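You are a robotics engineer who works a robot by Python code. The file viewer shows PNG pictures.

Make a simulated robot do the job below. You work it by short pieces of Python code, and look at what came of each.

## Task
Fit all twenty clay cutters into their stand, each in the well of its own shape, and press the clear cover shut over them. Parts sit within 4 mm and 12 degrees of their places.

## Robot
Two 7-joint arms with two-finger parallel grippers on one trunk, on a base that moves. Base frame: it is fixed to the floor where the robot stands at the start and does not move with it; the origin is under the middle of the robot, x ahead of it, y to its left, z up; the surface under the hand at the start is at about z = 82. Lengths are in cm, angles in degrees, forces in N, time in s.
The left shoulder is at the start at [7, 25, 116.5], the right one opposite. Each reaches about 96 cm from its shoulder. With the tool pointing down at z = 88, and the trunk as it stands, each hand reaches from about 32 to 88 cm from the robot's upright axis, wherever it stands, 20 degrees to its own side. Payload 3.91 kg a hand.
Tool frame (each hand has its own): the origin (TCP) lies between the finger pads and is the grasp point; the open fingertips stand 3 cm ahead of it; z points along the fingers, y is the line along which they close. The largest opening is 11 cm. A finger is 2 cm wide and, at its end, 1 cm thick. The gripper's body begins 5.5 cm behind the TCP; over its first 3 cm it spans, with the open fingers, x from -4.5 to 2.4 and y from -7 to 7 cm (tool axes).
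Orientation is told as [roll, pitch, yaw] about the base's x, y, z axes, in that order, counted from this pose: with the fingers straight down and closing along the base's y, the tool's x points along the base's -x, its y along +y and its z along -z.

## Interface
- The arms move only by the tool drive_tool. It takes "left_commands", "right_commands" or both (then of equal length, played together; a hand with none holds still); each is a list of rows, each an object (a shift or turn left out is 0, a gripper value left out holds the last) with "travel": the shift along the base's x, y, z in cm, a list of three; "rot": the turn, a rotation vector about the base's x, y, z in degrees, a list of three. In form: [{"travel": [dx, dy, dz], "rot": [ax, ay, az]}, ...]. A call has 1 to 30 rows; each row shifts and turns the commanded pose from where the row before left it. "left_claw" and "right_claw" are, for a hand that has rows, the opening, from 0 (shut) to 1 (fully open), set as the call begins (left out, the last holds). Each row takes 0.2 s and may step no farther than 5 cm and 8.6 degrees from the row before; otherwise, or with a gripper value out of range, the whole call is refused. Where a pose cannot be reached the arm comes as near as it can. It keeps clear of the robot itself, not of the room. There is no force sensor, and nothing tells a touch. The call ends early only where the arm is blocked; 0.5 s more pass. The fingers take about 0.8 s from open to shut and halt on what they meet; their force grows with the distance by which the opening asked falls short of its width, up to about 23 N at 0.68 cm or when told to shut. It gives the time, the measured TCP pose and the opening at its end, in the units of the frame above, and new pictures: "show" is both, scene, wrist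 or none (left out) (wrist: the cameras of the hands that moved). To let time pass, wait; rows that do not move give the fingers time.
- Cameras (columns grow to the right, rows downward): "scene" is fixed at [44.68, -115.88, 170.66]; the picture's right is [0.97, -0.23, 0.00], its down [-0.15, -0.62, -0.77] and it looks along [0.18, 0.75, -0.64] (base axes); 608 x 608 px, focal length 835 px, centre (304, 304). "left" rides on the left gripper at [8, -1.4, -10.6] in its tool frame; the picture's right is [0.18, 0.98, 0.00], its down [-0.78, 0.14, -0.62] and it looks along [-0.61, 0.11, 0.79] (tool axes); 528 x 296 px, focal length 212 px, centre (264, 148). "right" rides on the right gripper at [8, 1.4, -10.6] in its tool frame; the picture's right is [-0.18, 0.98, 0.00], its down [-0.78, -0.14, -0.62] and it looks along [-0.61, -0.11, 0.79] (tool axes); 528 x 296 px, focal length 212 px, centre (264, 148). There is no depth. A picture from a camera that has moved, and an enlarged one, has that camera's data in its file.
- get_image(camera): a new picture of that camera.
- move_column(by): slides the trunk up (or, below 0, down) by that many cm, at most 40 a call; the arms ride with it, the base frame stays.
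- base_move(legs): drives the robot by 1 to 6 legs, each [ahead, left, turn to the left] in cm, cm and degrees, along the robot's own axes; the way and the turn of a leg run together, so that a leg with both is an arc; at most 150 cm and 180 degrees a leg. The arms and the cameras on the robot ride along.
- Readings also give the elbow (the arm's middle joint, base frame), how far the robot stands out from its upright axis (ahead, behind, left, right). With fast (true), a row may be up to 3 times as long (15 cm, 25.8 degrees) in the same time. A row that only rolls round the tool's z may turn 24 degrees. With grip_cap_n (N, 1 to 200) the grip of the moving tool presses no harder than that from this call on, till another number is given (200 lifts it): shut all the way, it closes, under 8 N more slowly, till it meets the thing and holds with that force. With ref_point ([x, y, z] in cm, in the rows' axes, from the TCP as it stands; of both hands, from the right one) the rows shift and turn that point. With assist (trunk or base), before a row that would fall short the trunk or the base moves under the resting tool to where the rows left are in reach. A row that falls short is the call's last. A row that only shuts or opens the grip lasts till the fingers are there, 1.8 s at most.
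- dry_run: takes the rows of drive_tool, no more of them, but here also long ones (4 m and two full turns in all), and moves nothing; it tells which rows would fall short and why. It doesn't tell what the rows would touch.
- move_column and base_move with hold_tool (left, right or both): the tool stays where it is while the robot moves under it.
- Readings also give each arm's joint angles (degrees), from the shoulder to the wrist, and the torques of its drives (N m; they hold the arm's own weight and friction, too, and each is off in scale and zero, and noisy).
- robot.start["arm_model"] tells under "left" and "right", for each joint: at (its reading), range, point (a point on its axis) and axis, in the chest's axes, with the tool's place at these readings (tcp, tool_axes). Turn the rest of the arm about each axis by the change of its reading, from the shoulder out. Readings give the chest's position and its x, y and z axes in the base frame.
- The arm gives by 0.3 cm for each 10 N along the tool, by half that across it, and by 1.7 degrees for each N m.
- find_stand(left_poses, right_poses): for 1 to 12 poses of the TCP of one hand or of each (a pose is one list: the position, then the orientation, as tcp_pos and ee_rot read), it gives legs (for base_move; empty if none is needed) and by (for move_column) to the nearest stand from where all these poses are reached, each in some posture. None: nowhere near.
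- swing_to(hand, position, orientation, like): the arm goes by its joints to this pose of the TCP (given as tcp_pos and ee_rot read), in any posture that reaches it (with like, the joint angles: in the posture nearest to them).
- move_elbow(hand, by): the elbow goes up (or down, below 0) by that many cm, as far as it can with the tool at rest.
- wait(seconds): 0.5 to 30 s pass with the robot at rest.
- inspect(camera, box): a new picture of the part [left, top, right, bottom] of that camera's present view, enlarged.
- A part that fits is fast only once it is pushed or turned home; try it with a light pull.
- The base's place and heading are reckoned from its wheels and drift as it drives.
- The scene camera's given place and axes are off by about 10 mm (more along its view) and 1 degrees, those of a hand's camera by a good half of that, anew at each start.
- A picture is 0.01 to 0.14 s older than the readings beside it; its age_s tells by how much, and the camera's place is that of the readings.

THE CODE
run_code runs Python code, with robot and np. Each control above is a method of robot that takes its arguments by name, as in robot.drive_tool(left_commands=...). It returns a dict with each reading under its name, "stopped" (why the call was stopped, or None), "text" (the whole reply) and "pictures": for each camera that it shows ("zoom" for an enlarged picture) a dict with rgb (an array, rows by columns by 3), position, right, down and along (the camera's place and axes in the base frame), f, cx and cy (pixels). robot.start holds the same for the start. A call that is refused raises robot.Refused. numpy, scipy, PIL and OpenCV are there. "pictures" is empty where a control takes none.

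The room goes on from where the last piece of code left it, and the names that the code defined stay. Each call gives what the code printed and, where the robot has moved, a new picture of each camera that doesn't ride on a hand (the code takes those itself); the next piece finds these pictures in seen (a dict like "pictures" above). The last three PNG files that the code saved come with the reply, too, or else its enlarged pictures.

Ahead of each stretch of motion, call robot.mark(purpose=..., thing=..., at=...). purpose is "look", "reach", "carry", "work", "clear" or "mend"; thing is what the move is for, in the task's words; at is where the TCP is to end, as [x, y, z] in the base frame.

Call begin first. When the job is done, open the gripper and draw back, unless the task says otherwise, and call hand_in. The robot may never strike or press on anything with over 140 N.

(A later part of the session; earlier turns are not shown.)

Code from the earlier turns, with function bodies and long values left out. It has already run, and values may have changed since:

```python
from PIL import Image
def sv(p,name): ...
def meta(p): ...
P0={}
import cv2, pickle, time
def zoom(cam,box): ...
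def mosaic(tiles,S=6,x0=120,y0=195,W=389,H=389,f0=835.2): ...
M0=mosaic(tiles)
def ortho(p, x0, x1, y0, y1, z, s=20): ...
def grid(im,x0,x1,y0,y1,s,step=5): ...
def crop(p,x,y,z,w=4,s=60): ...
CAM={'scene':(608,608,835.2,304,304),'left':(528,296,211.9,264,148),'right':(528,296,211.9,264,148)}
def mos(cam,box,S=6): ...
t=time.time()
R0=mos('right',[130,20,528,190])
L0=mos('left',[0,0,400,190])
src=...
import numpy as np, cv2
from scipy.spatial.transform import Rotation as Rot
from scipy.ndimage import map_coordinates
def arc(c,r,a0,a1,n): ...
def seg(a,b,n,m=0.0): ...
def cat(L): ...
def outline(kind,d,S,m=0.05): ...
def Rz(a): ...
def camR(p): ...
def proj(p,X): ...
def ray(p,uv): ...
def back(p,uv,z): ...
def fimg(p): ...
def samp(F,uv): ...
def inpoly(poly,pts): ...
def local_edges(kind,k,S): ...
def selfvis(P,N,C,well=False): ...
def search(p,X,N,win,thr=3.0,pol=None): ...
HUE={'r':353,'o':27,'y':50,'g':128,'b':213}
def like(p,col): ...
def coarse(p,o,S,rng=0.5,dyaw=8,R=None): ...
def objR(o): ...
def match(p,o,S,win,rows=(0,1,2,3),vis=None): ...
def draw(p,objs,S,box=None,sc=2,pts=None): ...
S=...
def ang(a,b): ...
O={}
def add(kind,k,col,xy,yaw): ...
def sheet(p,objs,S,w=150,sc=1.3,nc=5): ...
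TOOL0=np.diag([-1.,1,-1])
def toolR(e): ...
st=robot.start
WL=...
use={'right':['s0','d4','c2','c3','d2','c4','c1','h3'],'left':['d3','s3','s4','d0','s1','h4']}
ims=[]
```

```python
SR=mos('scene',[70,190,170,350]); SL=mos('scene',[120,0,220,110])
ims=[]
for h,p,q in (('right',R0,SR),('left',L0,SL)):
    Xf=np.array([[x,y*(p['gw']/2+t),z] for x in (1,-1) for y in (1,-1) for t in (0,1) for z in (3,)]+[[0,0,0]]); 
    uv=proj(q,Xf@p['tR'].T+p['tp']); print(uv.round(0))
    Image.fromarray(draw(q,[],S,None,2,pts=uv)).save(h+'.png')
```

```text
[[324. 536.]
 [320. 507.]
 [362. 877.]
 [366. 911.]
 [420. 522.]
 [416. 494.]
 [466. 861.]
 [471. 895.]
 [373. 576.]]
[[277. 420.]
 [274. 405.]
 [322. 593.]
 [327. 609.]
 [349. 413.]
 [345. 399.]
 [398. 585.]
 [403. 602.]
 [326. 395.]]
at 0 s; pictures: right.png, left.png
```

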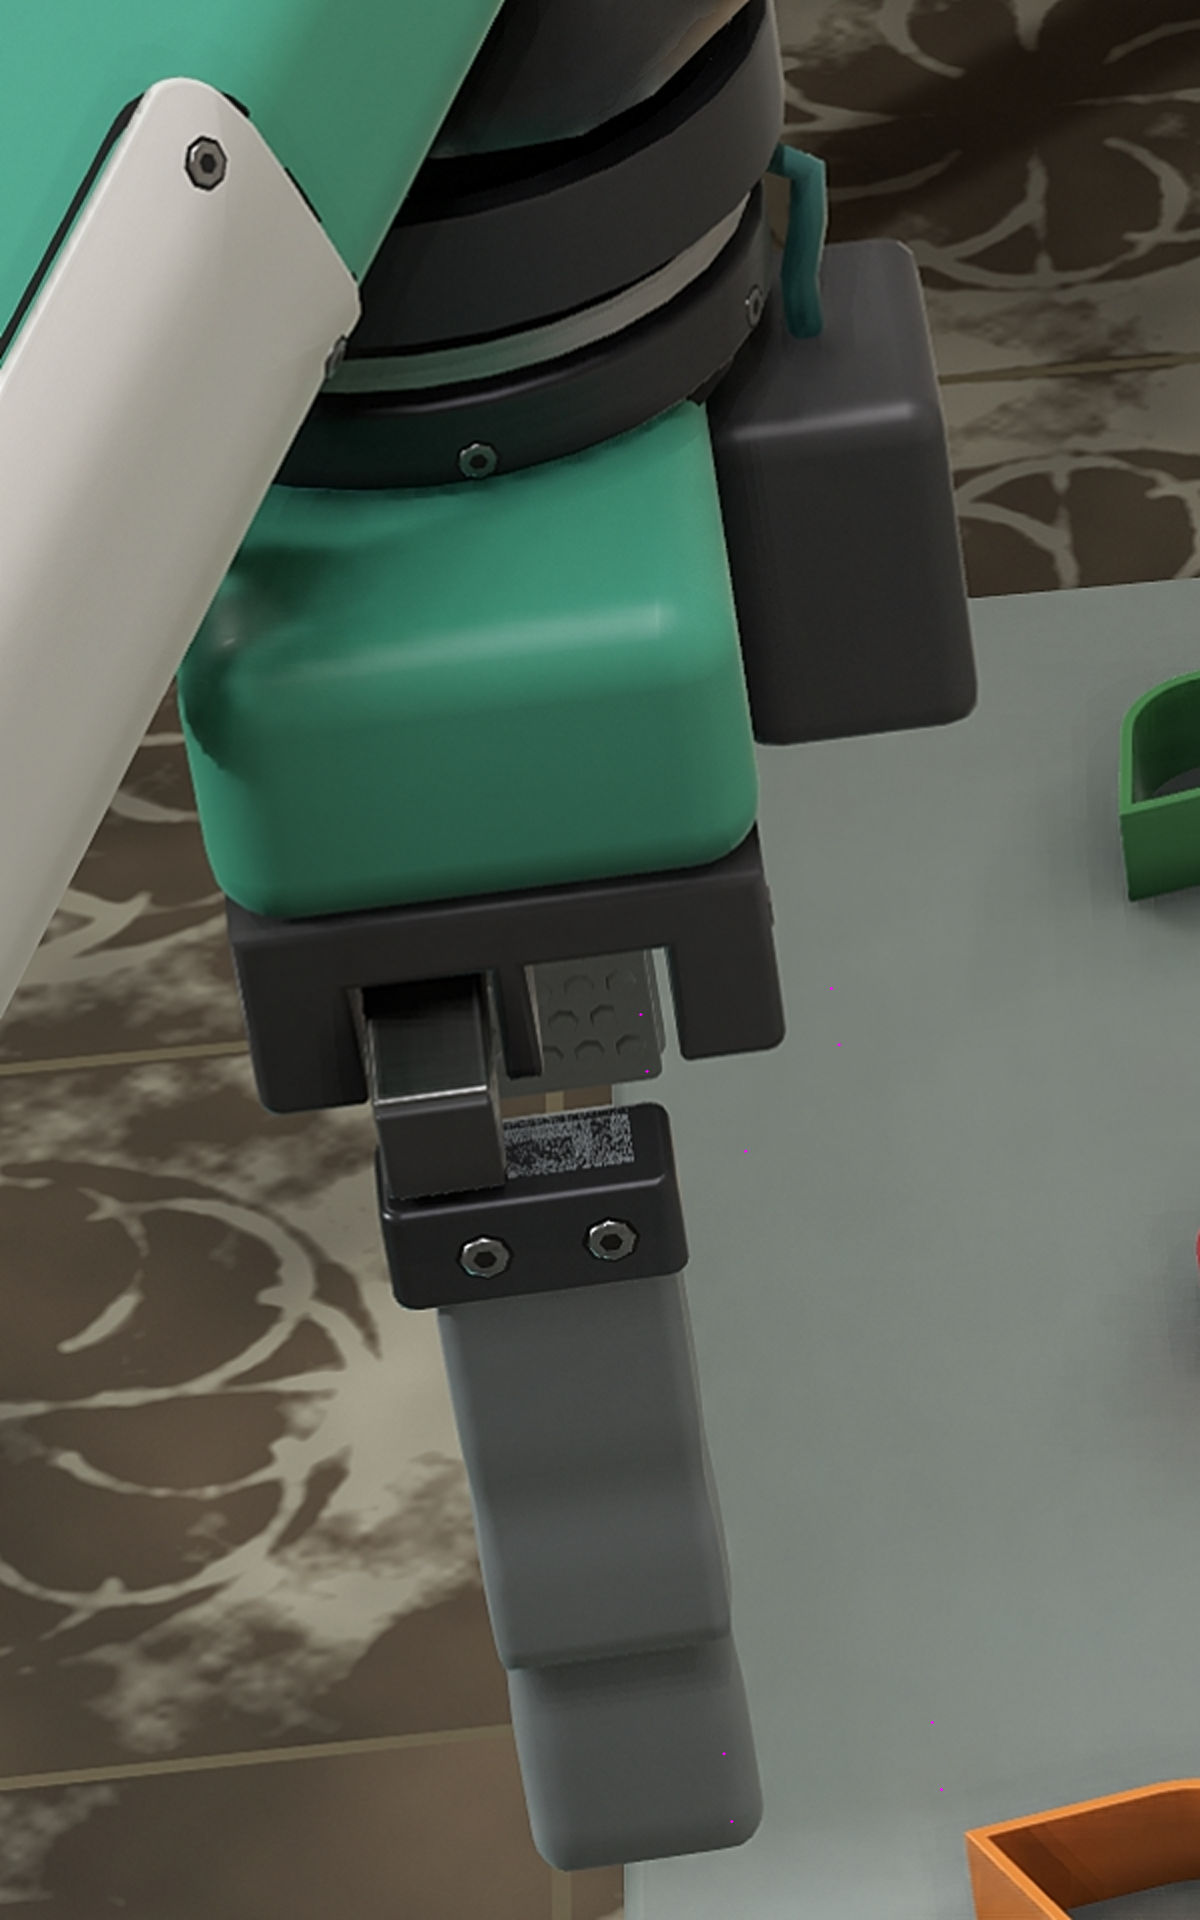

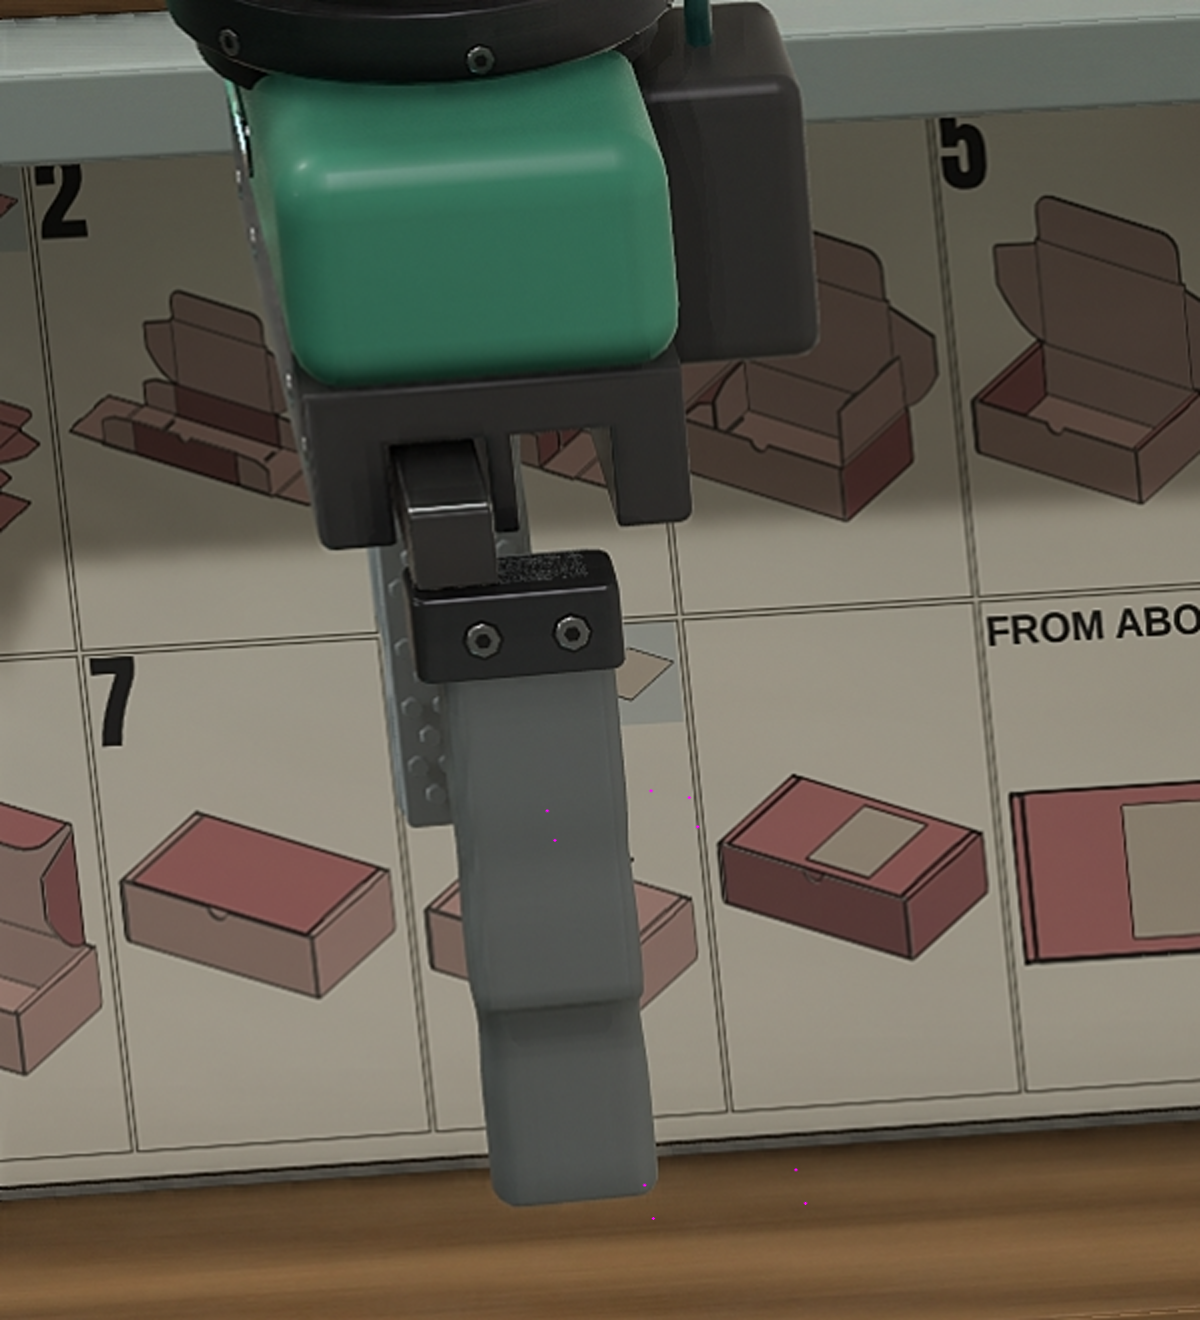

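```python
src2=r'''
class BA:
    def __init__(s): s.v={}; s.mu={}; s.sg={}; s.blocks={}
    def add(s,n,val,sg,mu=None):
        s.v[n]=np.array(val,float).ravel(); s.mu[n]=np.array(val if mu is None else mu,float).ravel(); s.sg[n]=np.ones(len(s.v[n]))*np.array(sg,float)
    def solve(s,free=None,keys=None,it=5,cov=False):
        free=list(s.v) if free is None else free; off={}; n=0
        for k in free: off[k]=n; n+=len(s.v[k])
        B=[b for k,b in s.blocks.items() if (keys is None or k in keys) and any(d in off for d in b[0])]
        for _ in range(it):
            H=np.zeros((n,n)); g=np.zeros(n)
            for k in free:
                i=off[k]+np.arange(len(s.v[k])); H[i,i]+=1/s.sg[k]**2; g[i]+=(s.v[k]-s.mu[k])/s.sg[k]**2
            for deps,f,sig,cau in B:
                r=f(s.v); 
                if len(r)==0: continue
                J=[];I=[]
                for k in deps:
                    if k not in off: continue
                    for j in range(len(s.v[k])):
                        o=s.v[k][j]; s.v[k][j]=o+1e-5; J.append((f(s.v)-r)/1e-5); s.v[k][j]=o; I.append(off[k]+j)
                J=np.array(J).T; w=1/(1+(r/cau)**2)/sig**2
                H[np.ix_(I,I)]+=J.T@(J*w[:,None]); g[I]+=J.T@(w*r)
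            d=-np.linalg.solve(H,g)
            for k in free: s.v[k]=s.v[k]+d[off[k]:off[k]+len(s.v[k])]
            if np.abs(d).max()<2e-4: break
        if cov:
            C=np.sqrt(np.diag(np.linalg.inv(H))); return {k:C[off[k]:off[k]+len(s.v[k])] for k in free}
def rv(w):
    return cv2.Rodrigues(np.asarray(w,float))[0]
SK=['cR','sA','dR','dAl','hR','hC','hAl','step','t','h','gap','wd']
def Sof(v): return dict(zip(SK,v['S']))
_ec={}
def ledges(kind,k,v):
    key=(kind,k,v['S'].tobytes())
    if key not in _ec:
        if len(_ec)>5000: _ec.clear()
        _ec[key]=local_edges(kind,k,Sof(v))[0].reshape(-1,3)
    return _ec[key]
MNT={}
def toolpose(t,v):
    """t: dict with tp,tR,tid(,b)"""
    e=v[t['tid']]; P=t['tp']+e[:3]; R=rv(e[3:])@t['tR']
    if t.get('b'):
        b=v[t['b']]; Z=Rz(b[2]); P=Z@P+[b[0],b[1],0]; R=Z@R
    return P,R
def camof(p,v):
    if p['cam']=='scene':
        e=v['sc']; return dict(position=SC0[0]+e[:3],R=rv(e[3:])@SC0[1],f=p['f'],cx=p['cx'],cy=p['cy'])
    P,R=toolpose(p,v); e=v['he_'+p['cam']]; m=MNT[p['cam']]
    return dict(position=P+R@(m[0]+e[:3]),R=rv(e[3:])@m[1]@R.T,f=p['f'],cx=p['cx'],cy=p['cy'])
def camdeps(p): return ['sc'] if p['cam']=='scene' else ['he_'+p['cam'],p['tid']]+([p['b']] if p.get('b') else [])
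def upd(p,v):
    c=camof(p,v); p['position']=c['position']; p['R']=c['R']; return p
def objpose(o,v):
    q=v[o['id']]
    if 'held' in o:
        P,R=toolpose(o['held'],v); return P+R@q[:3],R@rv(q[3:])@o['R0']
    return np.array([q[0],q[1],v[o['z']][0]]),Rz(q[2])
def objdeps(o): return [o['id'],o['held']['tid']] if 'held' in o else [o['id'],o['z']]
def updo(o,v):
    o['pos'],o['R']=objpose(o,v); o['yaw']=np.arctan2(o['R'][1,0],o['R'][0,0]); return o
def edgeblock(ba,p,o,win,rows=(0,1,2,3),vis=None,sig=1.0):
    upd(p,ba.v); updo(o,ba.v); idx,uv,n=match(p,o,Sof(ba.v),win,rows,vis)
    pl={k:p[k] for k in ('cam','f','cx','cy','tp','tR','tid','b') if k in p}; oo=dict(o)
    def f(v):
        P,R=objpose(oo,v); return ((proj(camof(pl,v),ledges(oo['kind'],oo['k'],v)[idx]@R.T+P)-uv)*n).sum(1)
    ba.blocks[(p['name'],o['id'])]=(list(dict.fromkeys(camdeps(p)+objdeps(o)+['S'])),f,sig*max(1,np.sqrt(len(idx)/30)),1.0)
    return len(idx)
'''
open('lib2.py','w').write(src2); exec(src2)
SC0=(M0['position'].copy(),camR(M0)); M0['cam']='scene'
for h,sg in (('left',-1),('right',1)):
    al=np.array([-0.6052,-sg*0.1095,0.7885]); al/=np.linalg.norm(al); ri=np.array([-sg*0.178,0.984,0]); ri-=al*(ri@al); ri/=np.linalg.norm(ri)
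    MNT[h]=(np.array([7.98,sg*1.44,-10.64]),np.array([ri,np.cross(al,ri),al]))
def settool(p,tid,b=None):
    m=MNT[p['cam']]; Rc=camR({k:p[k] for k in('right','down','along')}); p.setdefault('pos0',p['position'].copy())
    p['tR']=Rc.T@m[1]; p['tp']=p['pos0']-p['tR']@m[0]; p['tid']=tid; p['b']=b
ba=BA(); rad=np.radians
ba.add('sc',np.zeros(6),[1.2]*3+[rad(1)]*3)
for h in ('left','right'): ba.add('he_'+h,np.zeros(6),[.5]*3+[rad(.6)]*3)
ba.add('S',[S[k] for k in SK],0.1); ba.add('zt',[82.2],1); ba.add('zw',[83.2],1); ba.add('fg',[1,0.1,3,1],[.03,.15,.1,.1])
TS=[.04]*3+[rad(.08)]*3
M0['name']='M0';SR['name']='SR';SL['name']='SL'
for p,n in ((L0,'L0'),(R0,'R0')):
    p['name']=n; settool(p,'t'+n); ba.add('t'+n,np.zeros(6),TS); print(p['tp'].round(2))
for n,o in O.items(): o['id']='o_'+n; o['z']='zt'; ba.add(o['id'],[*o['pos'][:2],o['yaw']],[3,3,.3])
for n,o in WL.items(): o['id']='w_'+n; o['z']='zw'; ba.add(o['id'],[*o['pos'][:2],o['yaw']],[3,3,.3 if n!='c' else .01])
def ptblock(key,p,o,uv,h,sig):
    def f(v): P,R=objpose(o,v); return proj(camof(p,v),P+[0,0,h])-uv
    ba.blocks[key]=(camdeps(p)+objdeps(o),f,sig,1e3)
for n,o in O.items(): ptblock(('i',n),M0,o,proj(M0,o['pos']+[0,0,1.6]),1.6,1)
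for n,o in WL.items(): ptblock(('i','w'+n),M0,o,proj(M0,o['pos']+[0,0,.65]),.65,1)
ba.blocks[('i','zw')]=(['zw','zt'],lambda v:v['zw']-v['zt']-0.9,.05,1e3)
for h,p in (('left',L0),('right',R0)):
    for n,uv in zip(use[h],p['XU'][1]): ptblock(('i',h,n),p,O[n],uv,1.6,3)
def fblock(key,p,t,L,sig):
    def f(v):
        P,R=toolpose(t,v); g=v['fg']; X=np.array([[sx*g[0],sy*(t['gw']/2+g[1]*(1-out)+out*g[3]),g[2]] for sx,sy,out,u,w in L])
        return (proj(camof(p,v),X@R.T+P)-np.array([l[3:] for l in L])).ravel()
    ba.blocks[key]=(list(dict.fromkeys(camdeps(p)+['fg',t['tid']]+([t['b']] if t.get('b') else []))),f,sig,1e3)
fblock(('f','R'),R0,R0,[(1,-1,0,318,539),(-1,-1,0,383,674),(1,1,0,1295,370),(-1,1,0,1285,528)],2)
fblock(('f','L'),L0,L0,[(1,-1,0,1120,563),(-1,-1,0,1128,717),(1,1,0,2098,724),(-1,1,0,2033,856)],2)
fblock(('f','SR'),SR,R0,[(-1,1,0,331,539),(1,-1,1,270,937),(-1,-1,1,382,922)],3)
fblock(('f','SL'),SL,L0,[(1,1,0,204,414),(1,-1,1,247,604),(-1,-1,1,329,598)],3)
def report(ks):
    for k in ks:
        v=ba.v[k].copy()
        if len(v)==6: v[3:]=np.degrees(v[3:])
        print(k,v.round(3))
np.set_printoptions(suppress=True,linewidth=160)
c=ba.solve(it=10,cov=True); report(['sc','he_left','he_right','zt','zw','fg','tL0','tR0'])
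for k,b in ba.blocks.items():
    if k[0]=='f' or len(k)==3: print(k,b[1](ba.v).round(1))
```

```text
[ 53.89  13.73 114.48]
[ 42.87 -35.3  108.97]
sc [ 1.02   1.641 -1.148 -0.168 -0.454  0.13 ]
he_left [-0.506 -0.239  0.551 -0.081  0.09  -0.   ]
he_right [-0.844 -0.082  0.08   0.712  0.144 -0.206]
zt [82.124]
zw [83.027]
fg [0.986 0.141 2.964 0.939]
tL0 [-0.005  0.003  0.005  0.014  0.007 -0.031]
tR0 [-0.004 -0.01  -0.003 -0.021 -0.002  0.007]
('i', 'left', 'd3') [0.6 1.2]
('i', 'left', 's3') [0.3 0.4]
('i', 'left', 's4') [ 0.1 -0.7]
('i', 'left', 'd0') [ 0.7 -1. ]
('i', 'left', 's1') [-1.3 -0.2]
('i', 'left', 'h4') [-1.6 -0.5]
('i', 'right', 's0') [1.7 1.4]
('i', 'right', 'd4') [-0.2 -0. ]
('i', 'right', 'c2') [-1.2 -0.4]
('i', 'right', 'c3') [-0.7 -0.2]
('i', 'right', 'd2') [-0.4  0.6]
('i', 'right', 'c4') [ 0.5 -0.6]
('i', 'right', 'c1') [-0.7  0.3]
('i', 'right', 'h3') [-0.2 -0.8]
('f', 'R') [ 0.5 -0.3 -0.5 -0.5 -0.3 -0.6  0.5  1.4]
('f', 'L') [ 0.3 -0.3 -0.4  1.5  0.2 -0.7 -0.1 -0.4]
('f', 'SR') [-0.  -1.1  3.2  0.9 -2.5 -0.2]
('f', 'SL') [-0.3  0.3  3.7  1.4 -1.8 -0.2]
at 0 s; pictures: none, as the robot has not moved
```

```python
def refresh():
    global S
    S=Sof(ba.v)
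    for o in list(O.values())+list(WL.values()): updo(o,ba.v)
for it,win in enumerate((4,3,2.5,2.5)):
    for o in list(O.values())+list(WL.values()): edgeblock(ba,M0,o,win)
    for h,p in (('left',L0),('right',R0)):
        for n in use[h]: edgeblock(ba,p,O[n],win)
    for n in 'csh': edgeblock(ba,L0,WL[n],win)
    for n in 'cs': edgeblock(ba,R0,WL[n],win)
    if it==0:
        for k in [k for k in ba.blocks if k[0]=='i']: del ba.blocks[k]
    c=ba.solve(it=4,cov=True)
refresh(); report(['sc','he_left','he_right','zt','zw','fg','tL0','tR0']); print({k:round(v,3) for k,v in S.items()}); print(c['zt'],c['zw'],c['w_c'])
print({k:round(float(np.median(np.abs(b[1](ba.v)))),2) for k,b in ba.blocks.items()})
for n,o in {**O,**WL}.items(): print(n,o['pos'].round(2),np.degrees(o['yaw']).round(1))
for p in (M0,L0,R0): upd(p,ba.v)
Image.fromarray(sheet(M0,list(WL.values()),S,150,2,2)).save('a.png')
Image.fromarray(sheet(R0,[O[n] for n in use['right']]+[WL['c'],WL['s']],S,130,1.4)).save('b.png')
Image.fromarray(sheet(L0,[O[n] for n in use['left']]+[WL[n] for n in 'csh'],S,130,1.4)).save('c.png')
```

```text
sc [ 0.787  1.715 -1.078 -0.153 -0.587  0.265]
he_left [-0.569 -0.256  0.699  0.032 -0.017 -0.016]
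he_right [-0.92  -0.151  0.216  0.692 -0.03  -0.245]
zt [82.082]
zw [83.066]
fg [0.977 0.079 2.953 0.96 ]
tL0 [-0.007  0.005  0.002  0.022  0.006 -0.033]
tR0 [-0.002 -0.012  0.    -0.016 -0.003  0.002]
{'cR': np.float64(2.842), 'sA': np.float64(2.59), 'dR': np.float64(2.391), 'dAl': np.float64(0.631), 'hR': np.float64(1.702), 'hC': np.float64(1.191), 'hAl': np.float64(0.721), 'step': np.float64(0.3), 't': np.float64(0.184), 'h': np.float64(1.564), 'gap': np.float64(0.114), 'wd': np.float64(0.589)}
[0.11318597] [0.11272127] [0.05046596 0.03640865 0.01      ]
{('f', 'R'): 0.51, ('f', 'L'): 0.46, ('f', 'SR'): 0.57, ('f', 'SL'): 0.63, ('M0', 'o_c0'): 0.1, ('M0', 'o_c1'): 0.11, ('M0', 'o_c2'): 0.15, ('M0', 'o_c3'): 0.11, ('M0', 'o_c4'): 0.13, ('M0', 'o_s0'): 0.21, ('M0', 'o_s1'): 0.13, ('M0', 'o_s2'): 0.21, ('M0', 'o_s3'): 0.14, ('M0', 'o_s4'): 0.16, ('M0', 'o_d0'): 0.42, ('M0', 'o_d1'): 0.1, ('M0', 'o_d2'): 0.08, ('M0', 'o_d3'): 0.2, ('M0', 'o_d4'): 0.11, ('M0', 'o_h0'): 0.31, ('M0', 'o_h1'): 0.1, ('M0', 'o_h2'): 0.13, ('M0', 'o_h3'): 0.2, ('M0', 'o_h4'): 0.14, ('M0', 'w_c'): 0.07, ('M0', 'w_s'): 0.09, ('M0', 'w_h'): 0.11, ('M0', 'w_d'): 0.08, ('L0', 'o_d3'): 0.25, ('L0', 'o_s3'): 0.16, ('L0', 'o_s4'): 0.23, ('L0', 'o_d0'): 0.33, ('L0', 'o_s1'): 0.17, ('L0', 'o_h4'): 0.27, ('R0', 'o_s0'): 0.15, ('R0', 'o_d4'): 0.12, ('R0', 'o_c2'): 0.2, ('R0', 'o_c3'): 0.1, ('R0', 'o_d2'): 0.15, ('R0', 'o_c4'): 0.23, ('R0', 'o_c1'): 0.13, ('R0', 'o_h3'): 0.18, ('L0', 'w_c'): 0.09, ('L0', 'w_s'): 0.11, ('L0', 'w_h'): 0.17, ('R0', 'w_c'): 0.07, ('R0', 'w_s'): 0.08}
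c0 [ 71.37 -50.69  82.08] 0.2
c1 [ 61.09 -49.62  82.08] 0.4
c2 [ 48.13 -36.43  82.08] -1.9
c3 [ 47.33 -25.56  82.08] 0.2
c4 [51.72 -5.6  82.08] -2.2
s0 [ 45.99 -50.8   82.08] -22.2
s1 [82.09  5.82 82.08] 5.3
s2 [91.   -7.64 82.08] -37.9
s3 [ 71.28 -13.77  82.08] 25.3
s4 [ 80.67 -24.79  82.08] -37.9
d0 [ 88.79 -31.12  82.08] -125.1
d1 [ 84.14 -47.85  82.08] 138.3
d2 [ 48.52 -18.08  82.08] 152.3
d3 [51.86  6.6  82.08] -132.9
d4 [ 51.15 -43.22  82.08] 173.4
h0 [ 84.19 -16.42  82.08] -89.5
h1 [81.78 -4.29 82.08] 22.5
h2 [ 69.21 -41.22  82.08] -21.9
h3 [ 58.41 -41.35  82.08] 111.4
h4 [90.07  5.88 82.08] -63.0
c [62.89 -3.76 83.07] 0.0
s [62.95  3.83 83.07] -0.4
h [71.58  3.76 83.07] 179.5
d [69.68 -3.82 83.07] -0.5
at 0 s; pictures: a.png, b.png, c.png
```

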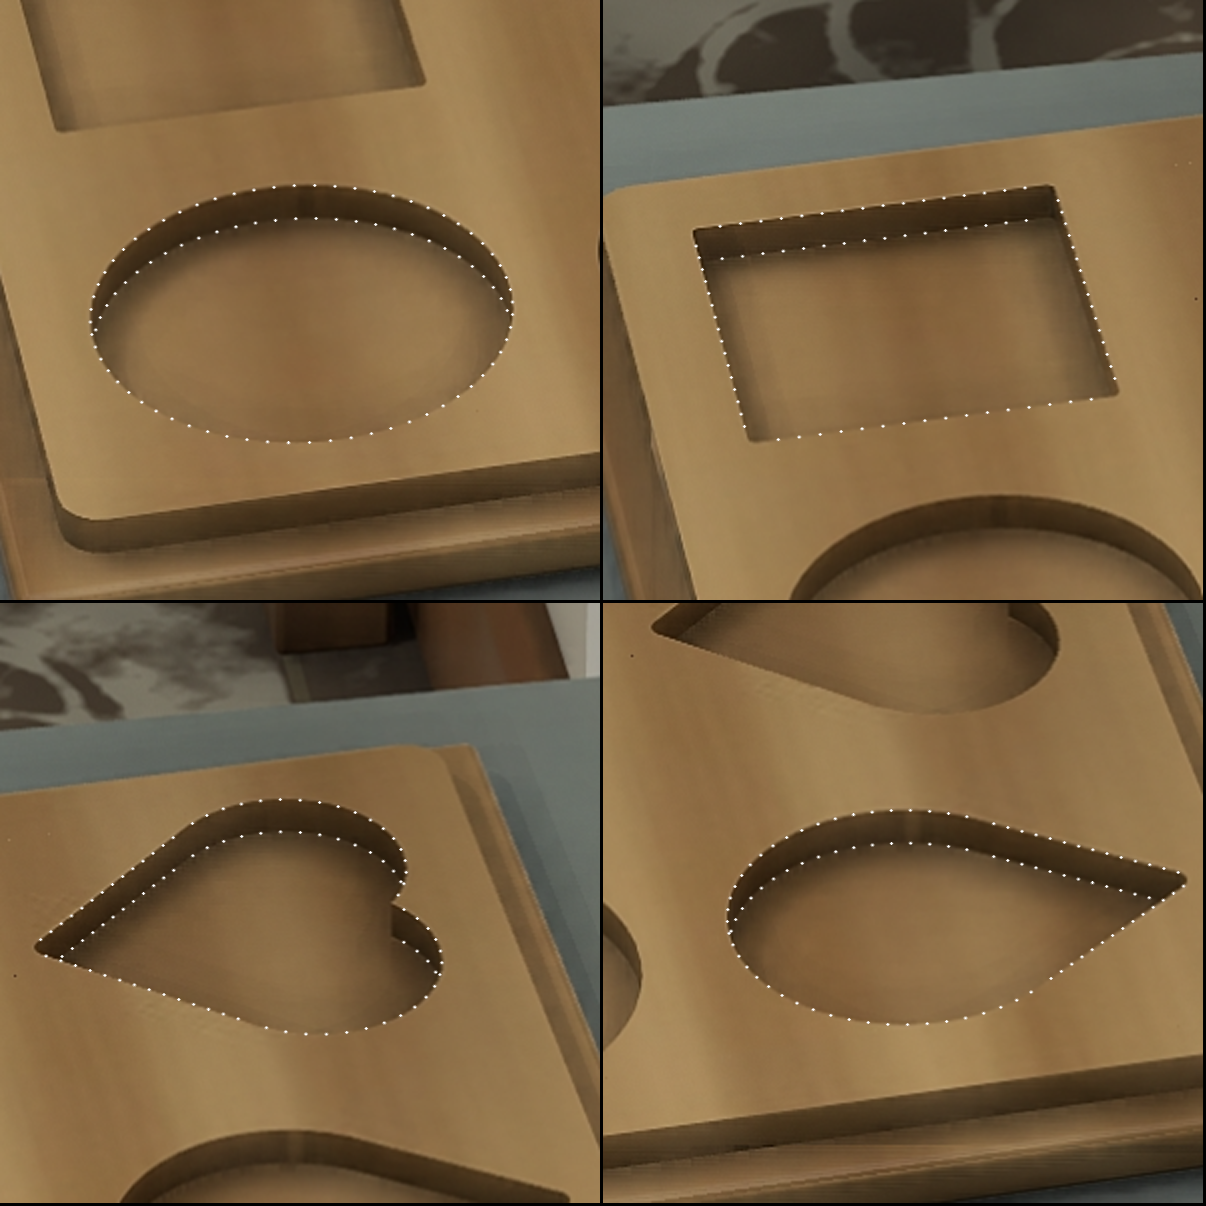

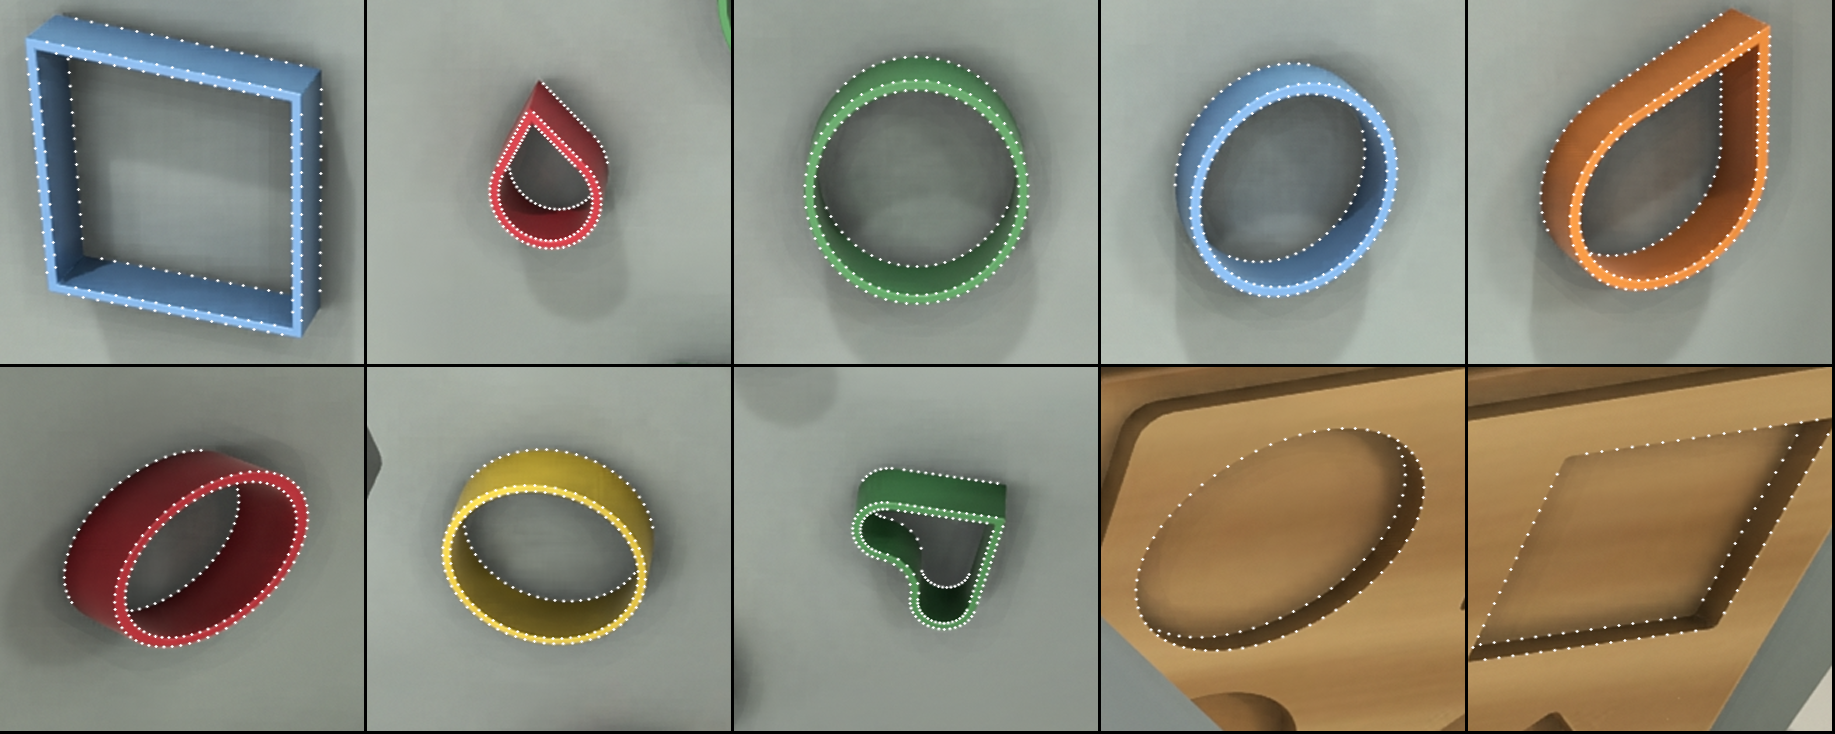

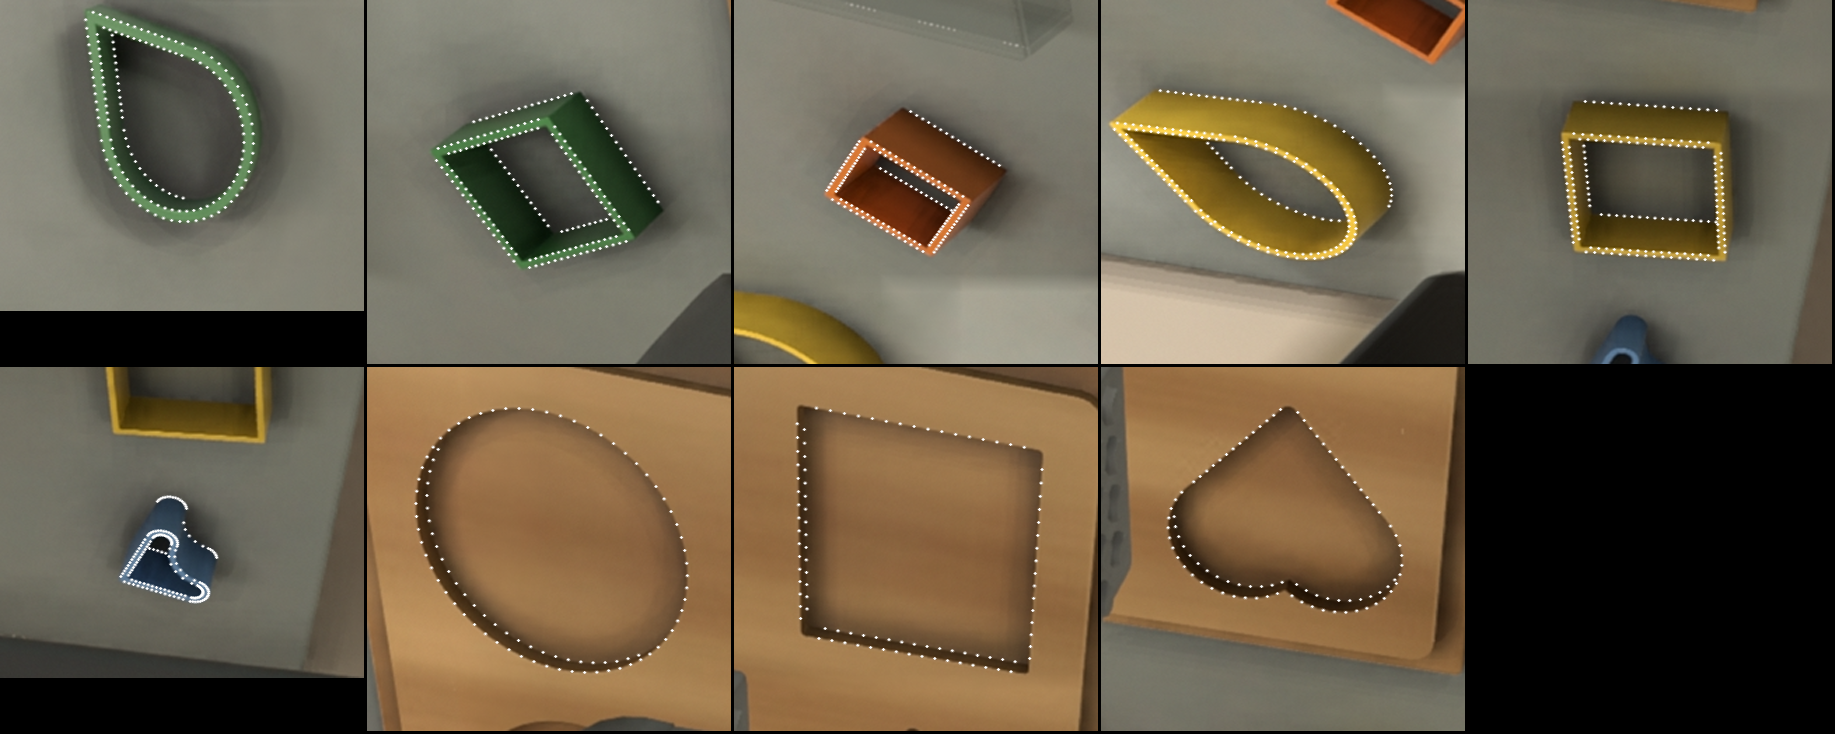

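```python
o=ortho(M0,32,102,-58,16,82.08,20); Image.fromarray(grid(o,32,102,-58,16,20)).save('a.png')
print(back(M0,np.array([[1433,108],[1932,1118],[14,760],[28,1930],[155,222]])*2334/1932,82.08).round(2))
p=mos('right',[0,0,400,80],3); sv(p,'b.png')
p=mos('left',[0,140,250,220],4); sv(p,'c.png')
```

```text
[[ 96.8    9.79  82.08]
 [ 93.57 -42.66  82.08]
 [ 41.59 -15.17  82.08]
 [ 38.93 -56.37  82.08]
 [ 48.71  12.99  82.08]]
at 0 s; pictures: a.png, b.png, c.png
```

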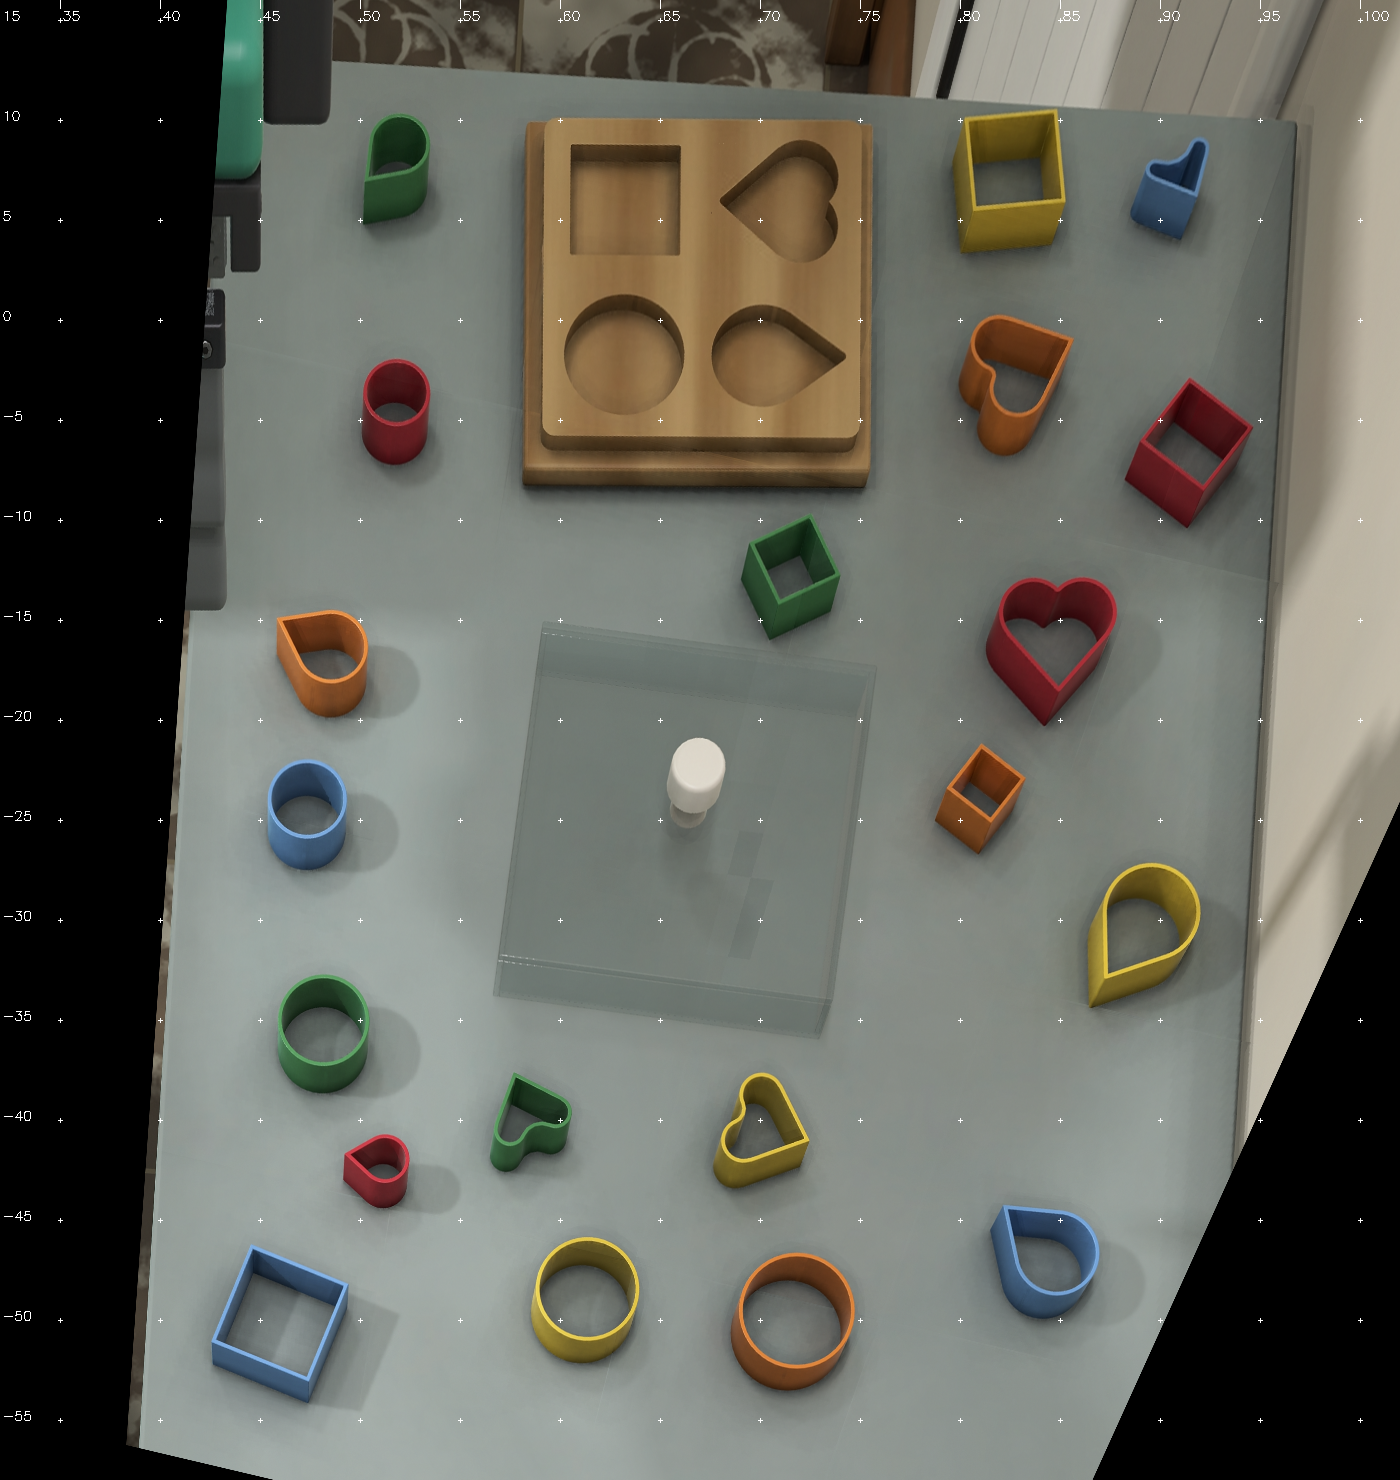

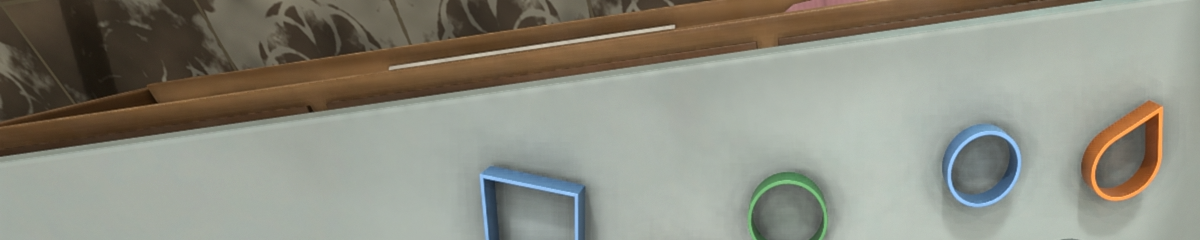

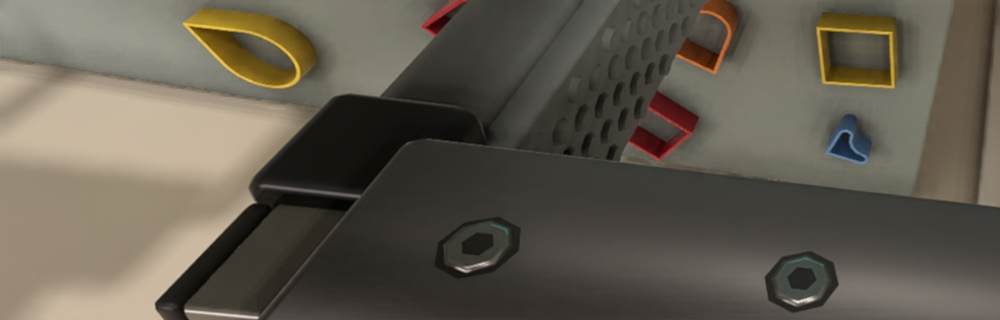

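```python
def walld(X): 
    n=np.array([np.cos(rad(-3.53)),np.sin(rad(-3.53))]); return (np.asarray(X)[...,:2]-[96.8,9.79])@n
X=back(L0,np.array([[1580,550],[2260,705],[1530,520],[1575,530],[1522,518],[2320,708],[2400,720]]),0); print(X.round(1),walld(X).round(1))
A=mos('scene',[260,0,460,260],3); upd(A,ba.v); sv(A,'a.png')
B=mos('left',[200,70,330,200],6); B['pos0']=B['position'].copy(); settool(B,'tL0'); upd(B,ba.v); sv(B,'b.png')
sc0=dict(P0['scene'],cam='scene'); upd(sc0,ba.v)
a=np.linspace(0,6.28,200); pts=np.vstack([proj(sc0,np.c_[r*np.cos(a),r*np.sin(a),np.full(200,z)]) for r,z in ((29,5),(29,30))])
Image.fromarray(draw(sc0,[],S,[0,330,280,608],3,pts=pts)).save('c.png')
```

```text
[[ 98.8  21.1  -0. ]
 [103.2  99.1   0. ]
 [ 96.5  15.6  -0. ]
 [ 96.7  20.3  -0. ]
 [ 96.4  14.8   0. ]
 [102.4 105.9  -0. ]
 [102.2 115.6  -0. ]] [ 1.2  0.9 -0.7 -0.7 -0.7 -0.4 -1.1]
at 0 s; pictures: a.png, b.png, c.png
```

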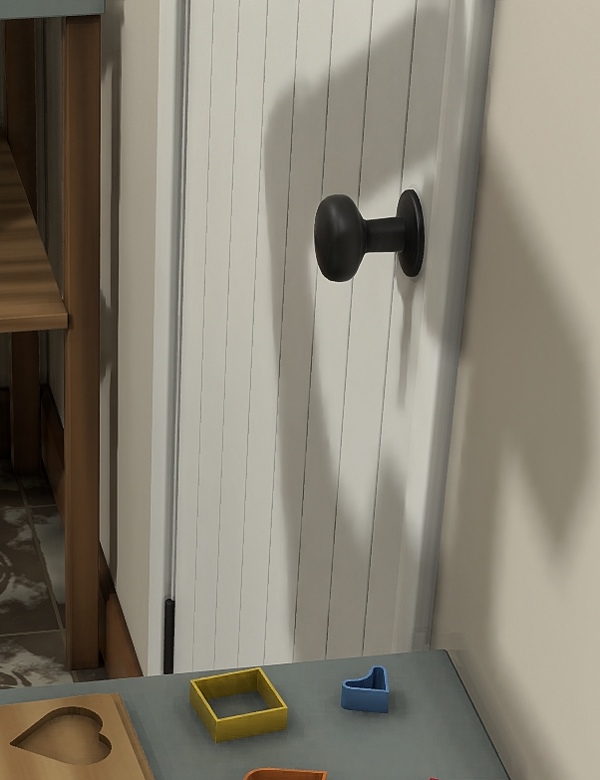

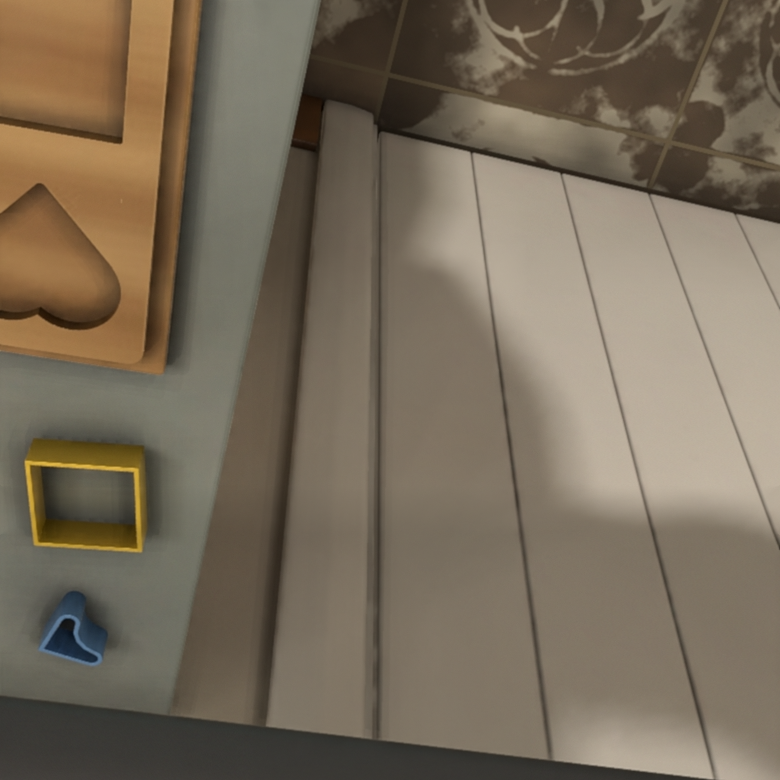

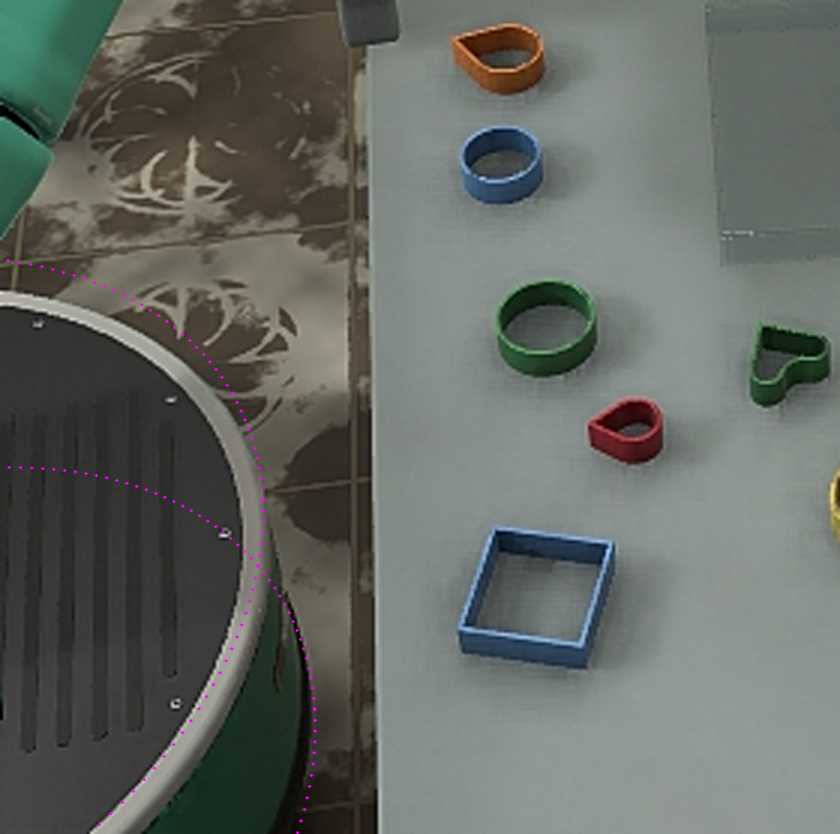

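```python
r=robot.dry_run(right_commands=[{'travel':[8,-8,-22],'rot':[0,0,0]},{'travel':[19,39,0],'rot':[0,0,-170]}]); print(r)
r=robot.dry_run(right_commands=[{'travel':[8,-8,-22],'rot':[0,0,0]},{'travel':[0,0,0],'rot':[0,0,100]}]); print(r)
r=robot.find_stand(left_poses=[[91,-7.6,86,0,0,-38],[90,5.9,86,0,0,0],[63,4,87,0,0,0]],right_poses=[[88.8,-31,86,0,0,0],[46,-51,86,0,0,0],[71.6,3.8,87,0,0,-90]]); print(r)
```

```text
{'stopped': None, 'text': 'every row is in reach', 'every row is in reach': '', 'pictures': {}}
{'stopped': None, 'text': 'right hand would fall short: row 2 (row 2: joint 7 at its end (1 is at the shoulder); short by 0.0 cm and 72.0 degrees; another posture of the arm reaches the last pose; with assist the robot looks for a place from which the rows are in reach)', 'right hand would fall short': 'row 2 (row 2: joint 7 at its end (1 is at the shoulder); short by 0.0 cm and 72.0 degrees; another posture of the arm reaches the last pose; with assist the robot looks for a place from which the rows are in reach)', 'pictures': {}}
{'stopped': None, 'text': 'legs: None\nby: None', 'legs': None, 'by': None, 'pictures': {}}
at 0 s; pictures: scene
```

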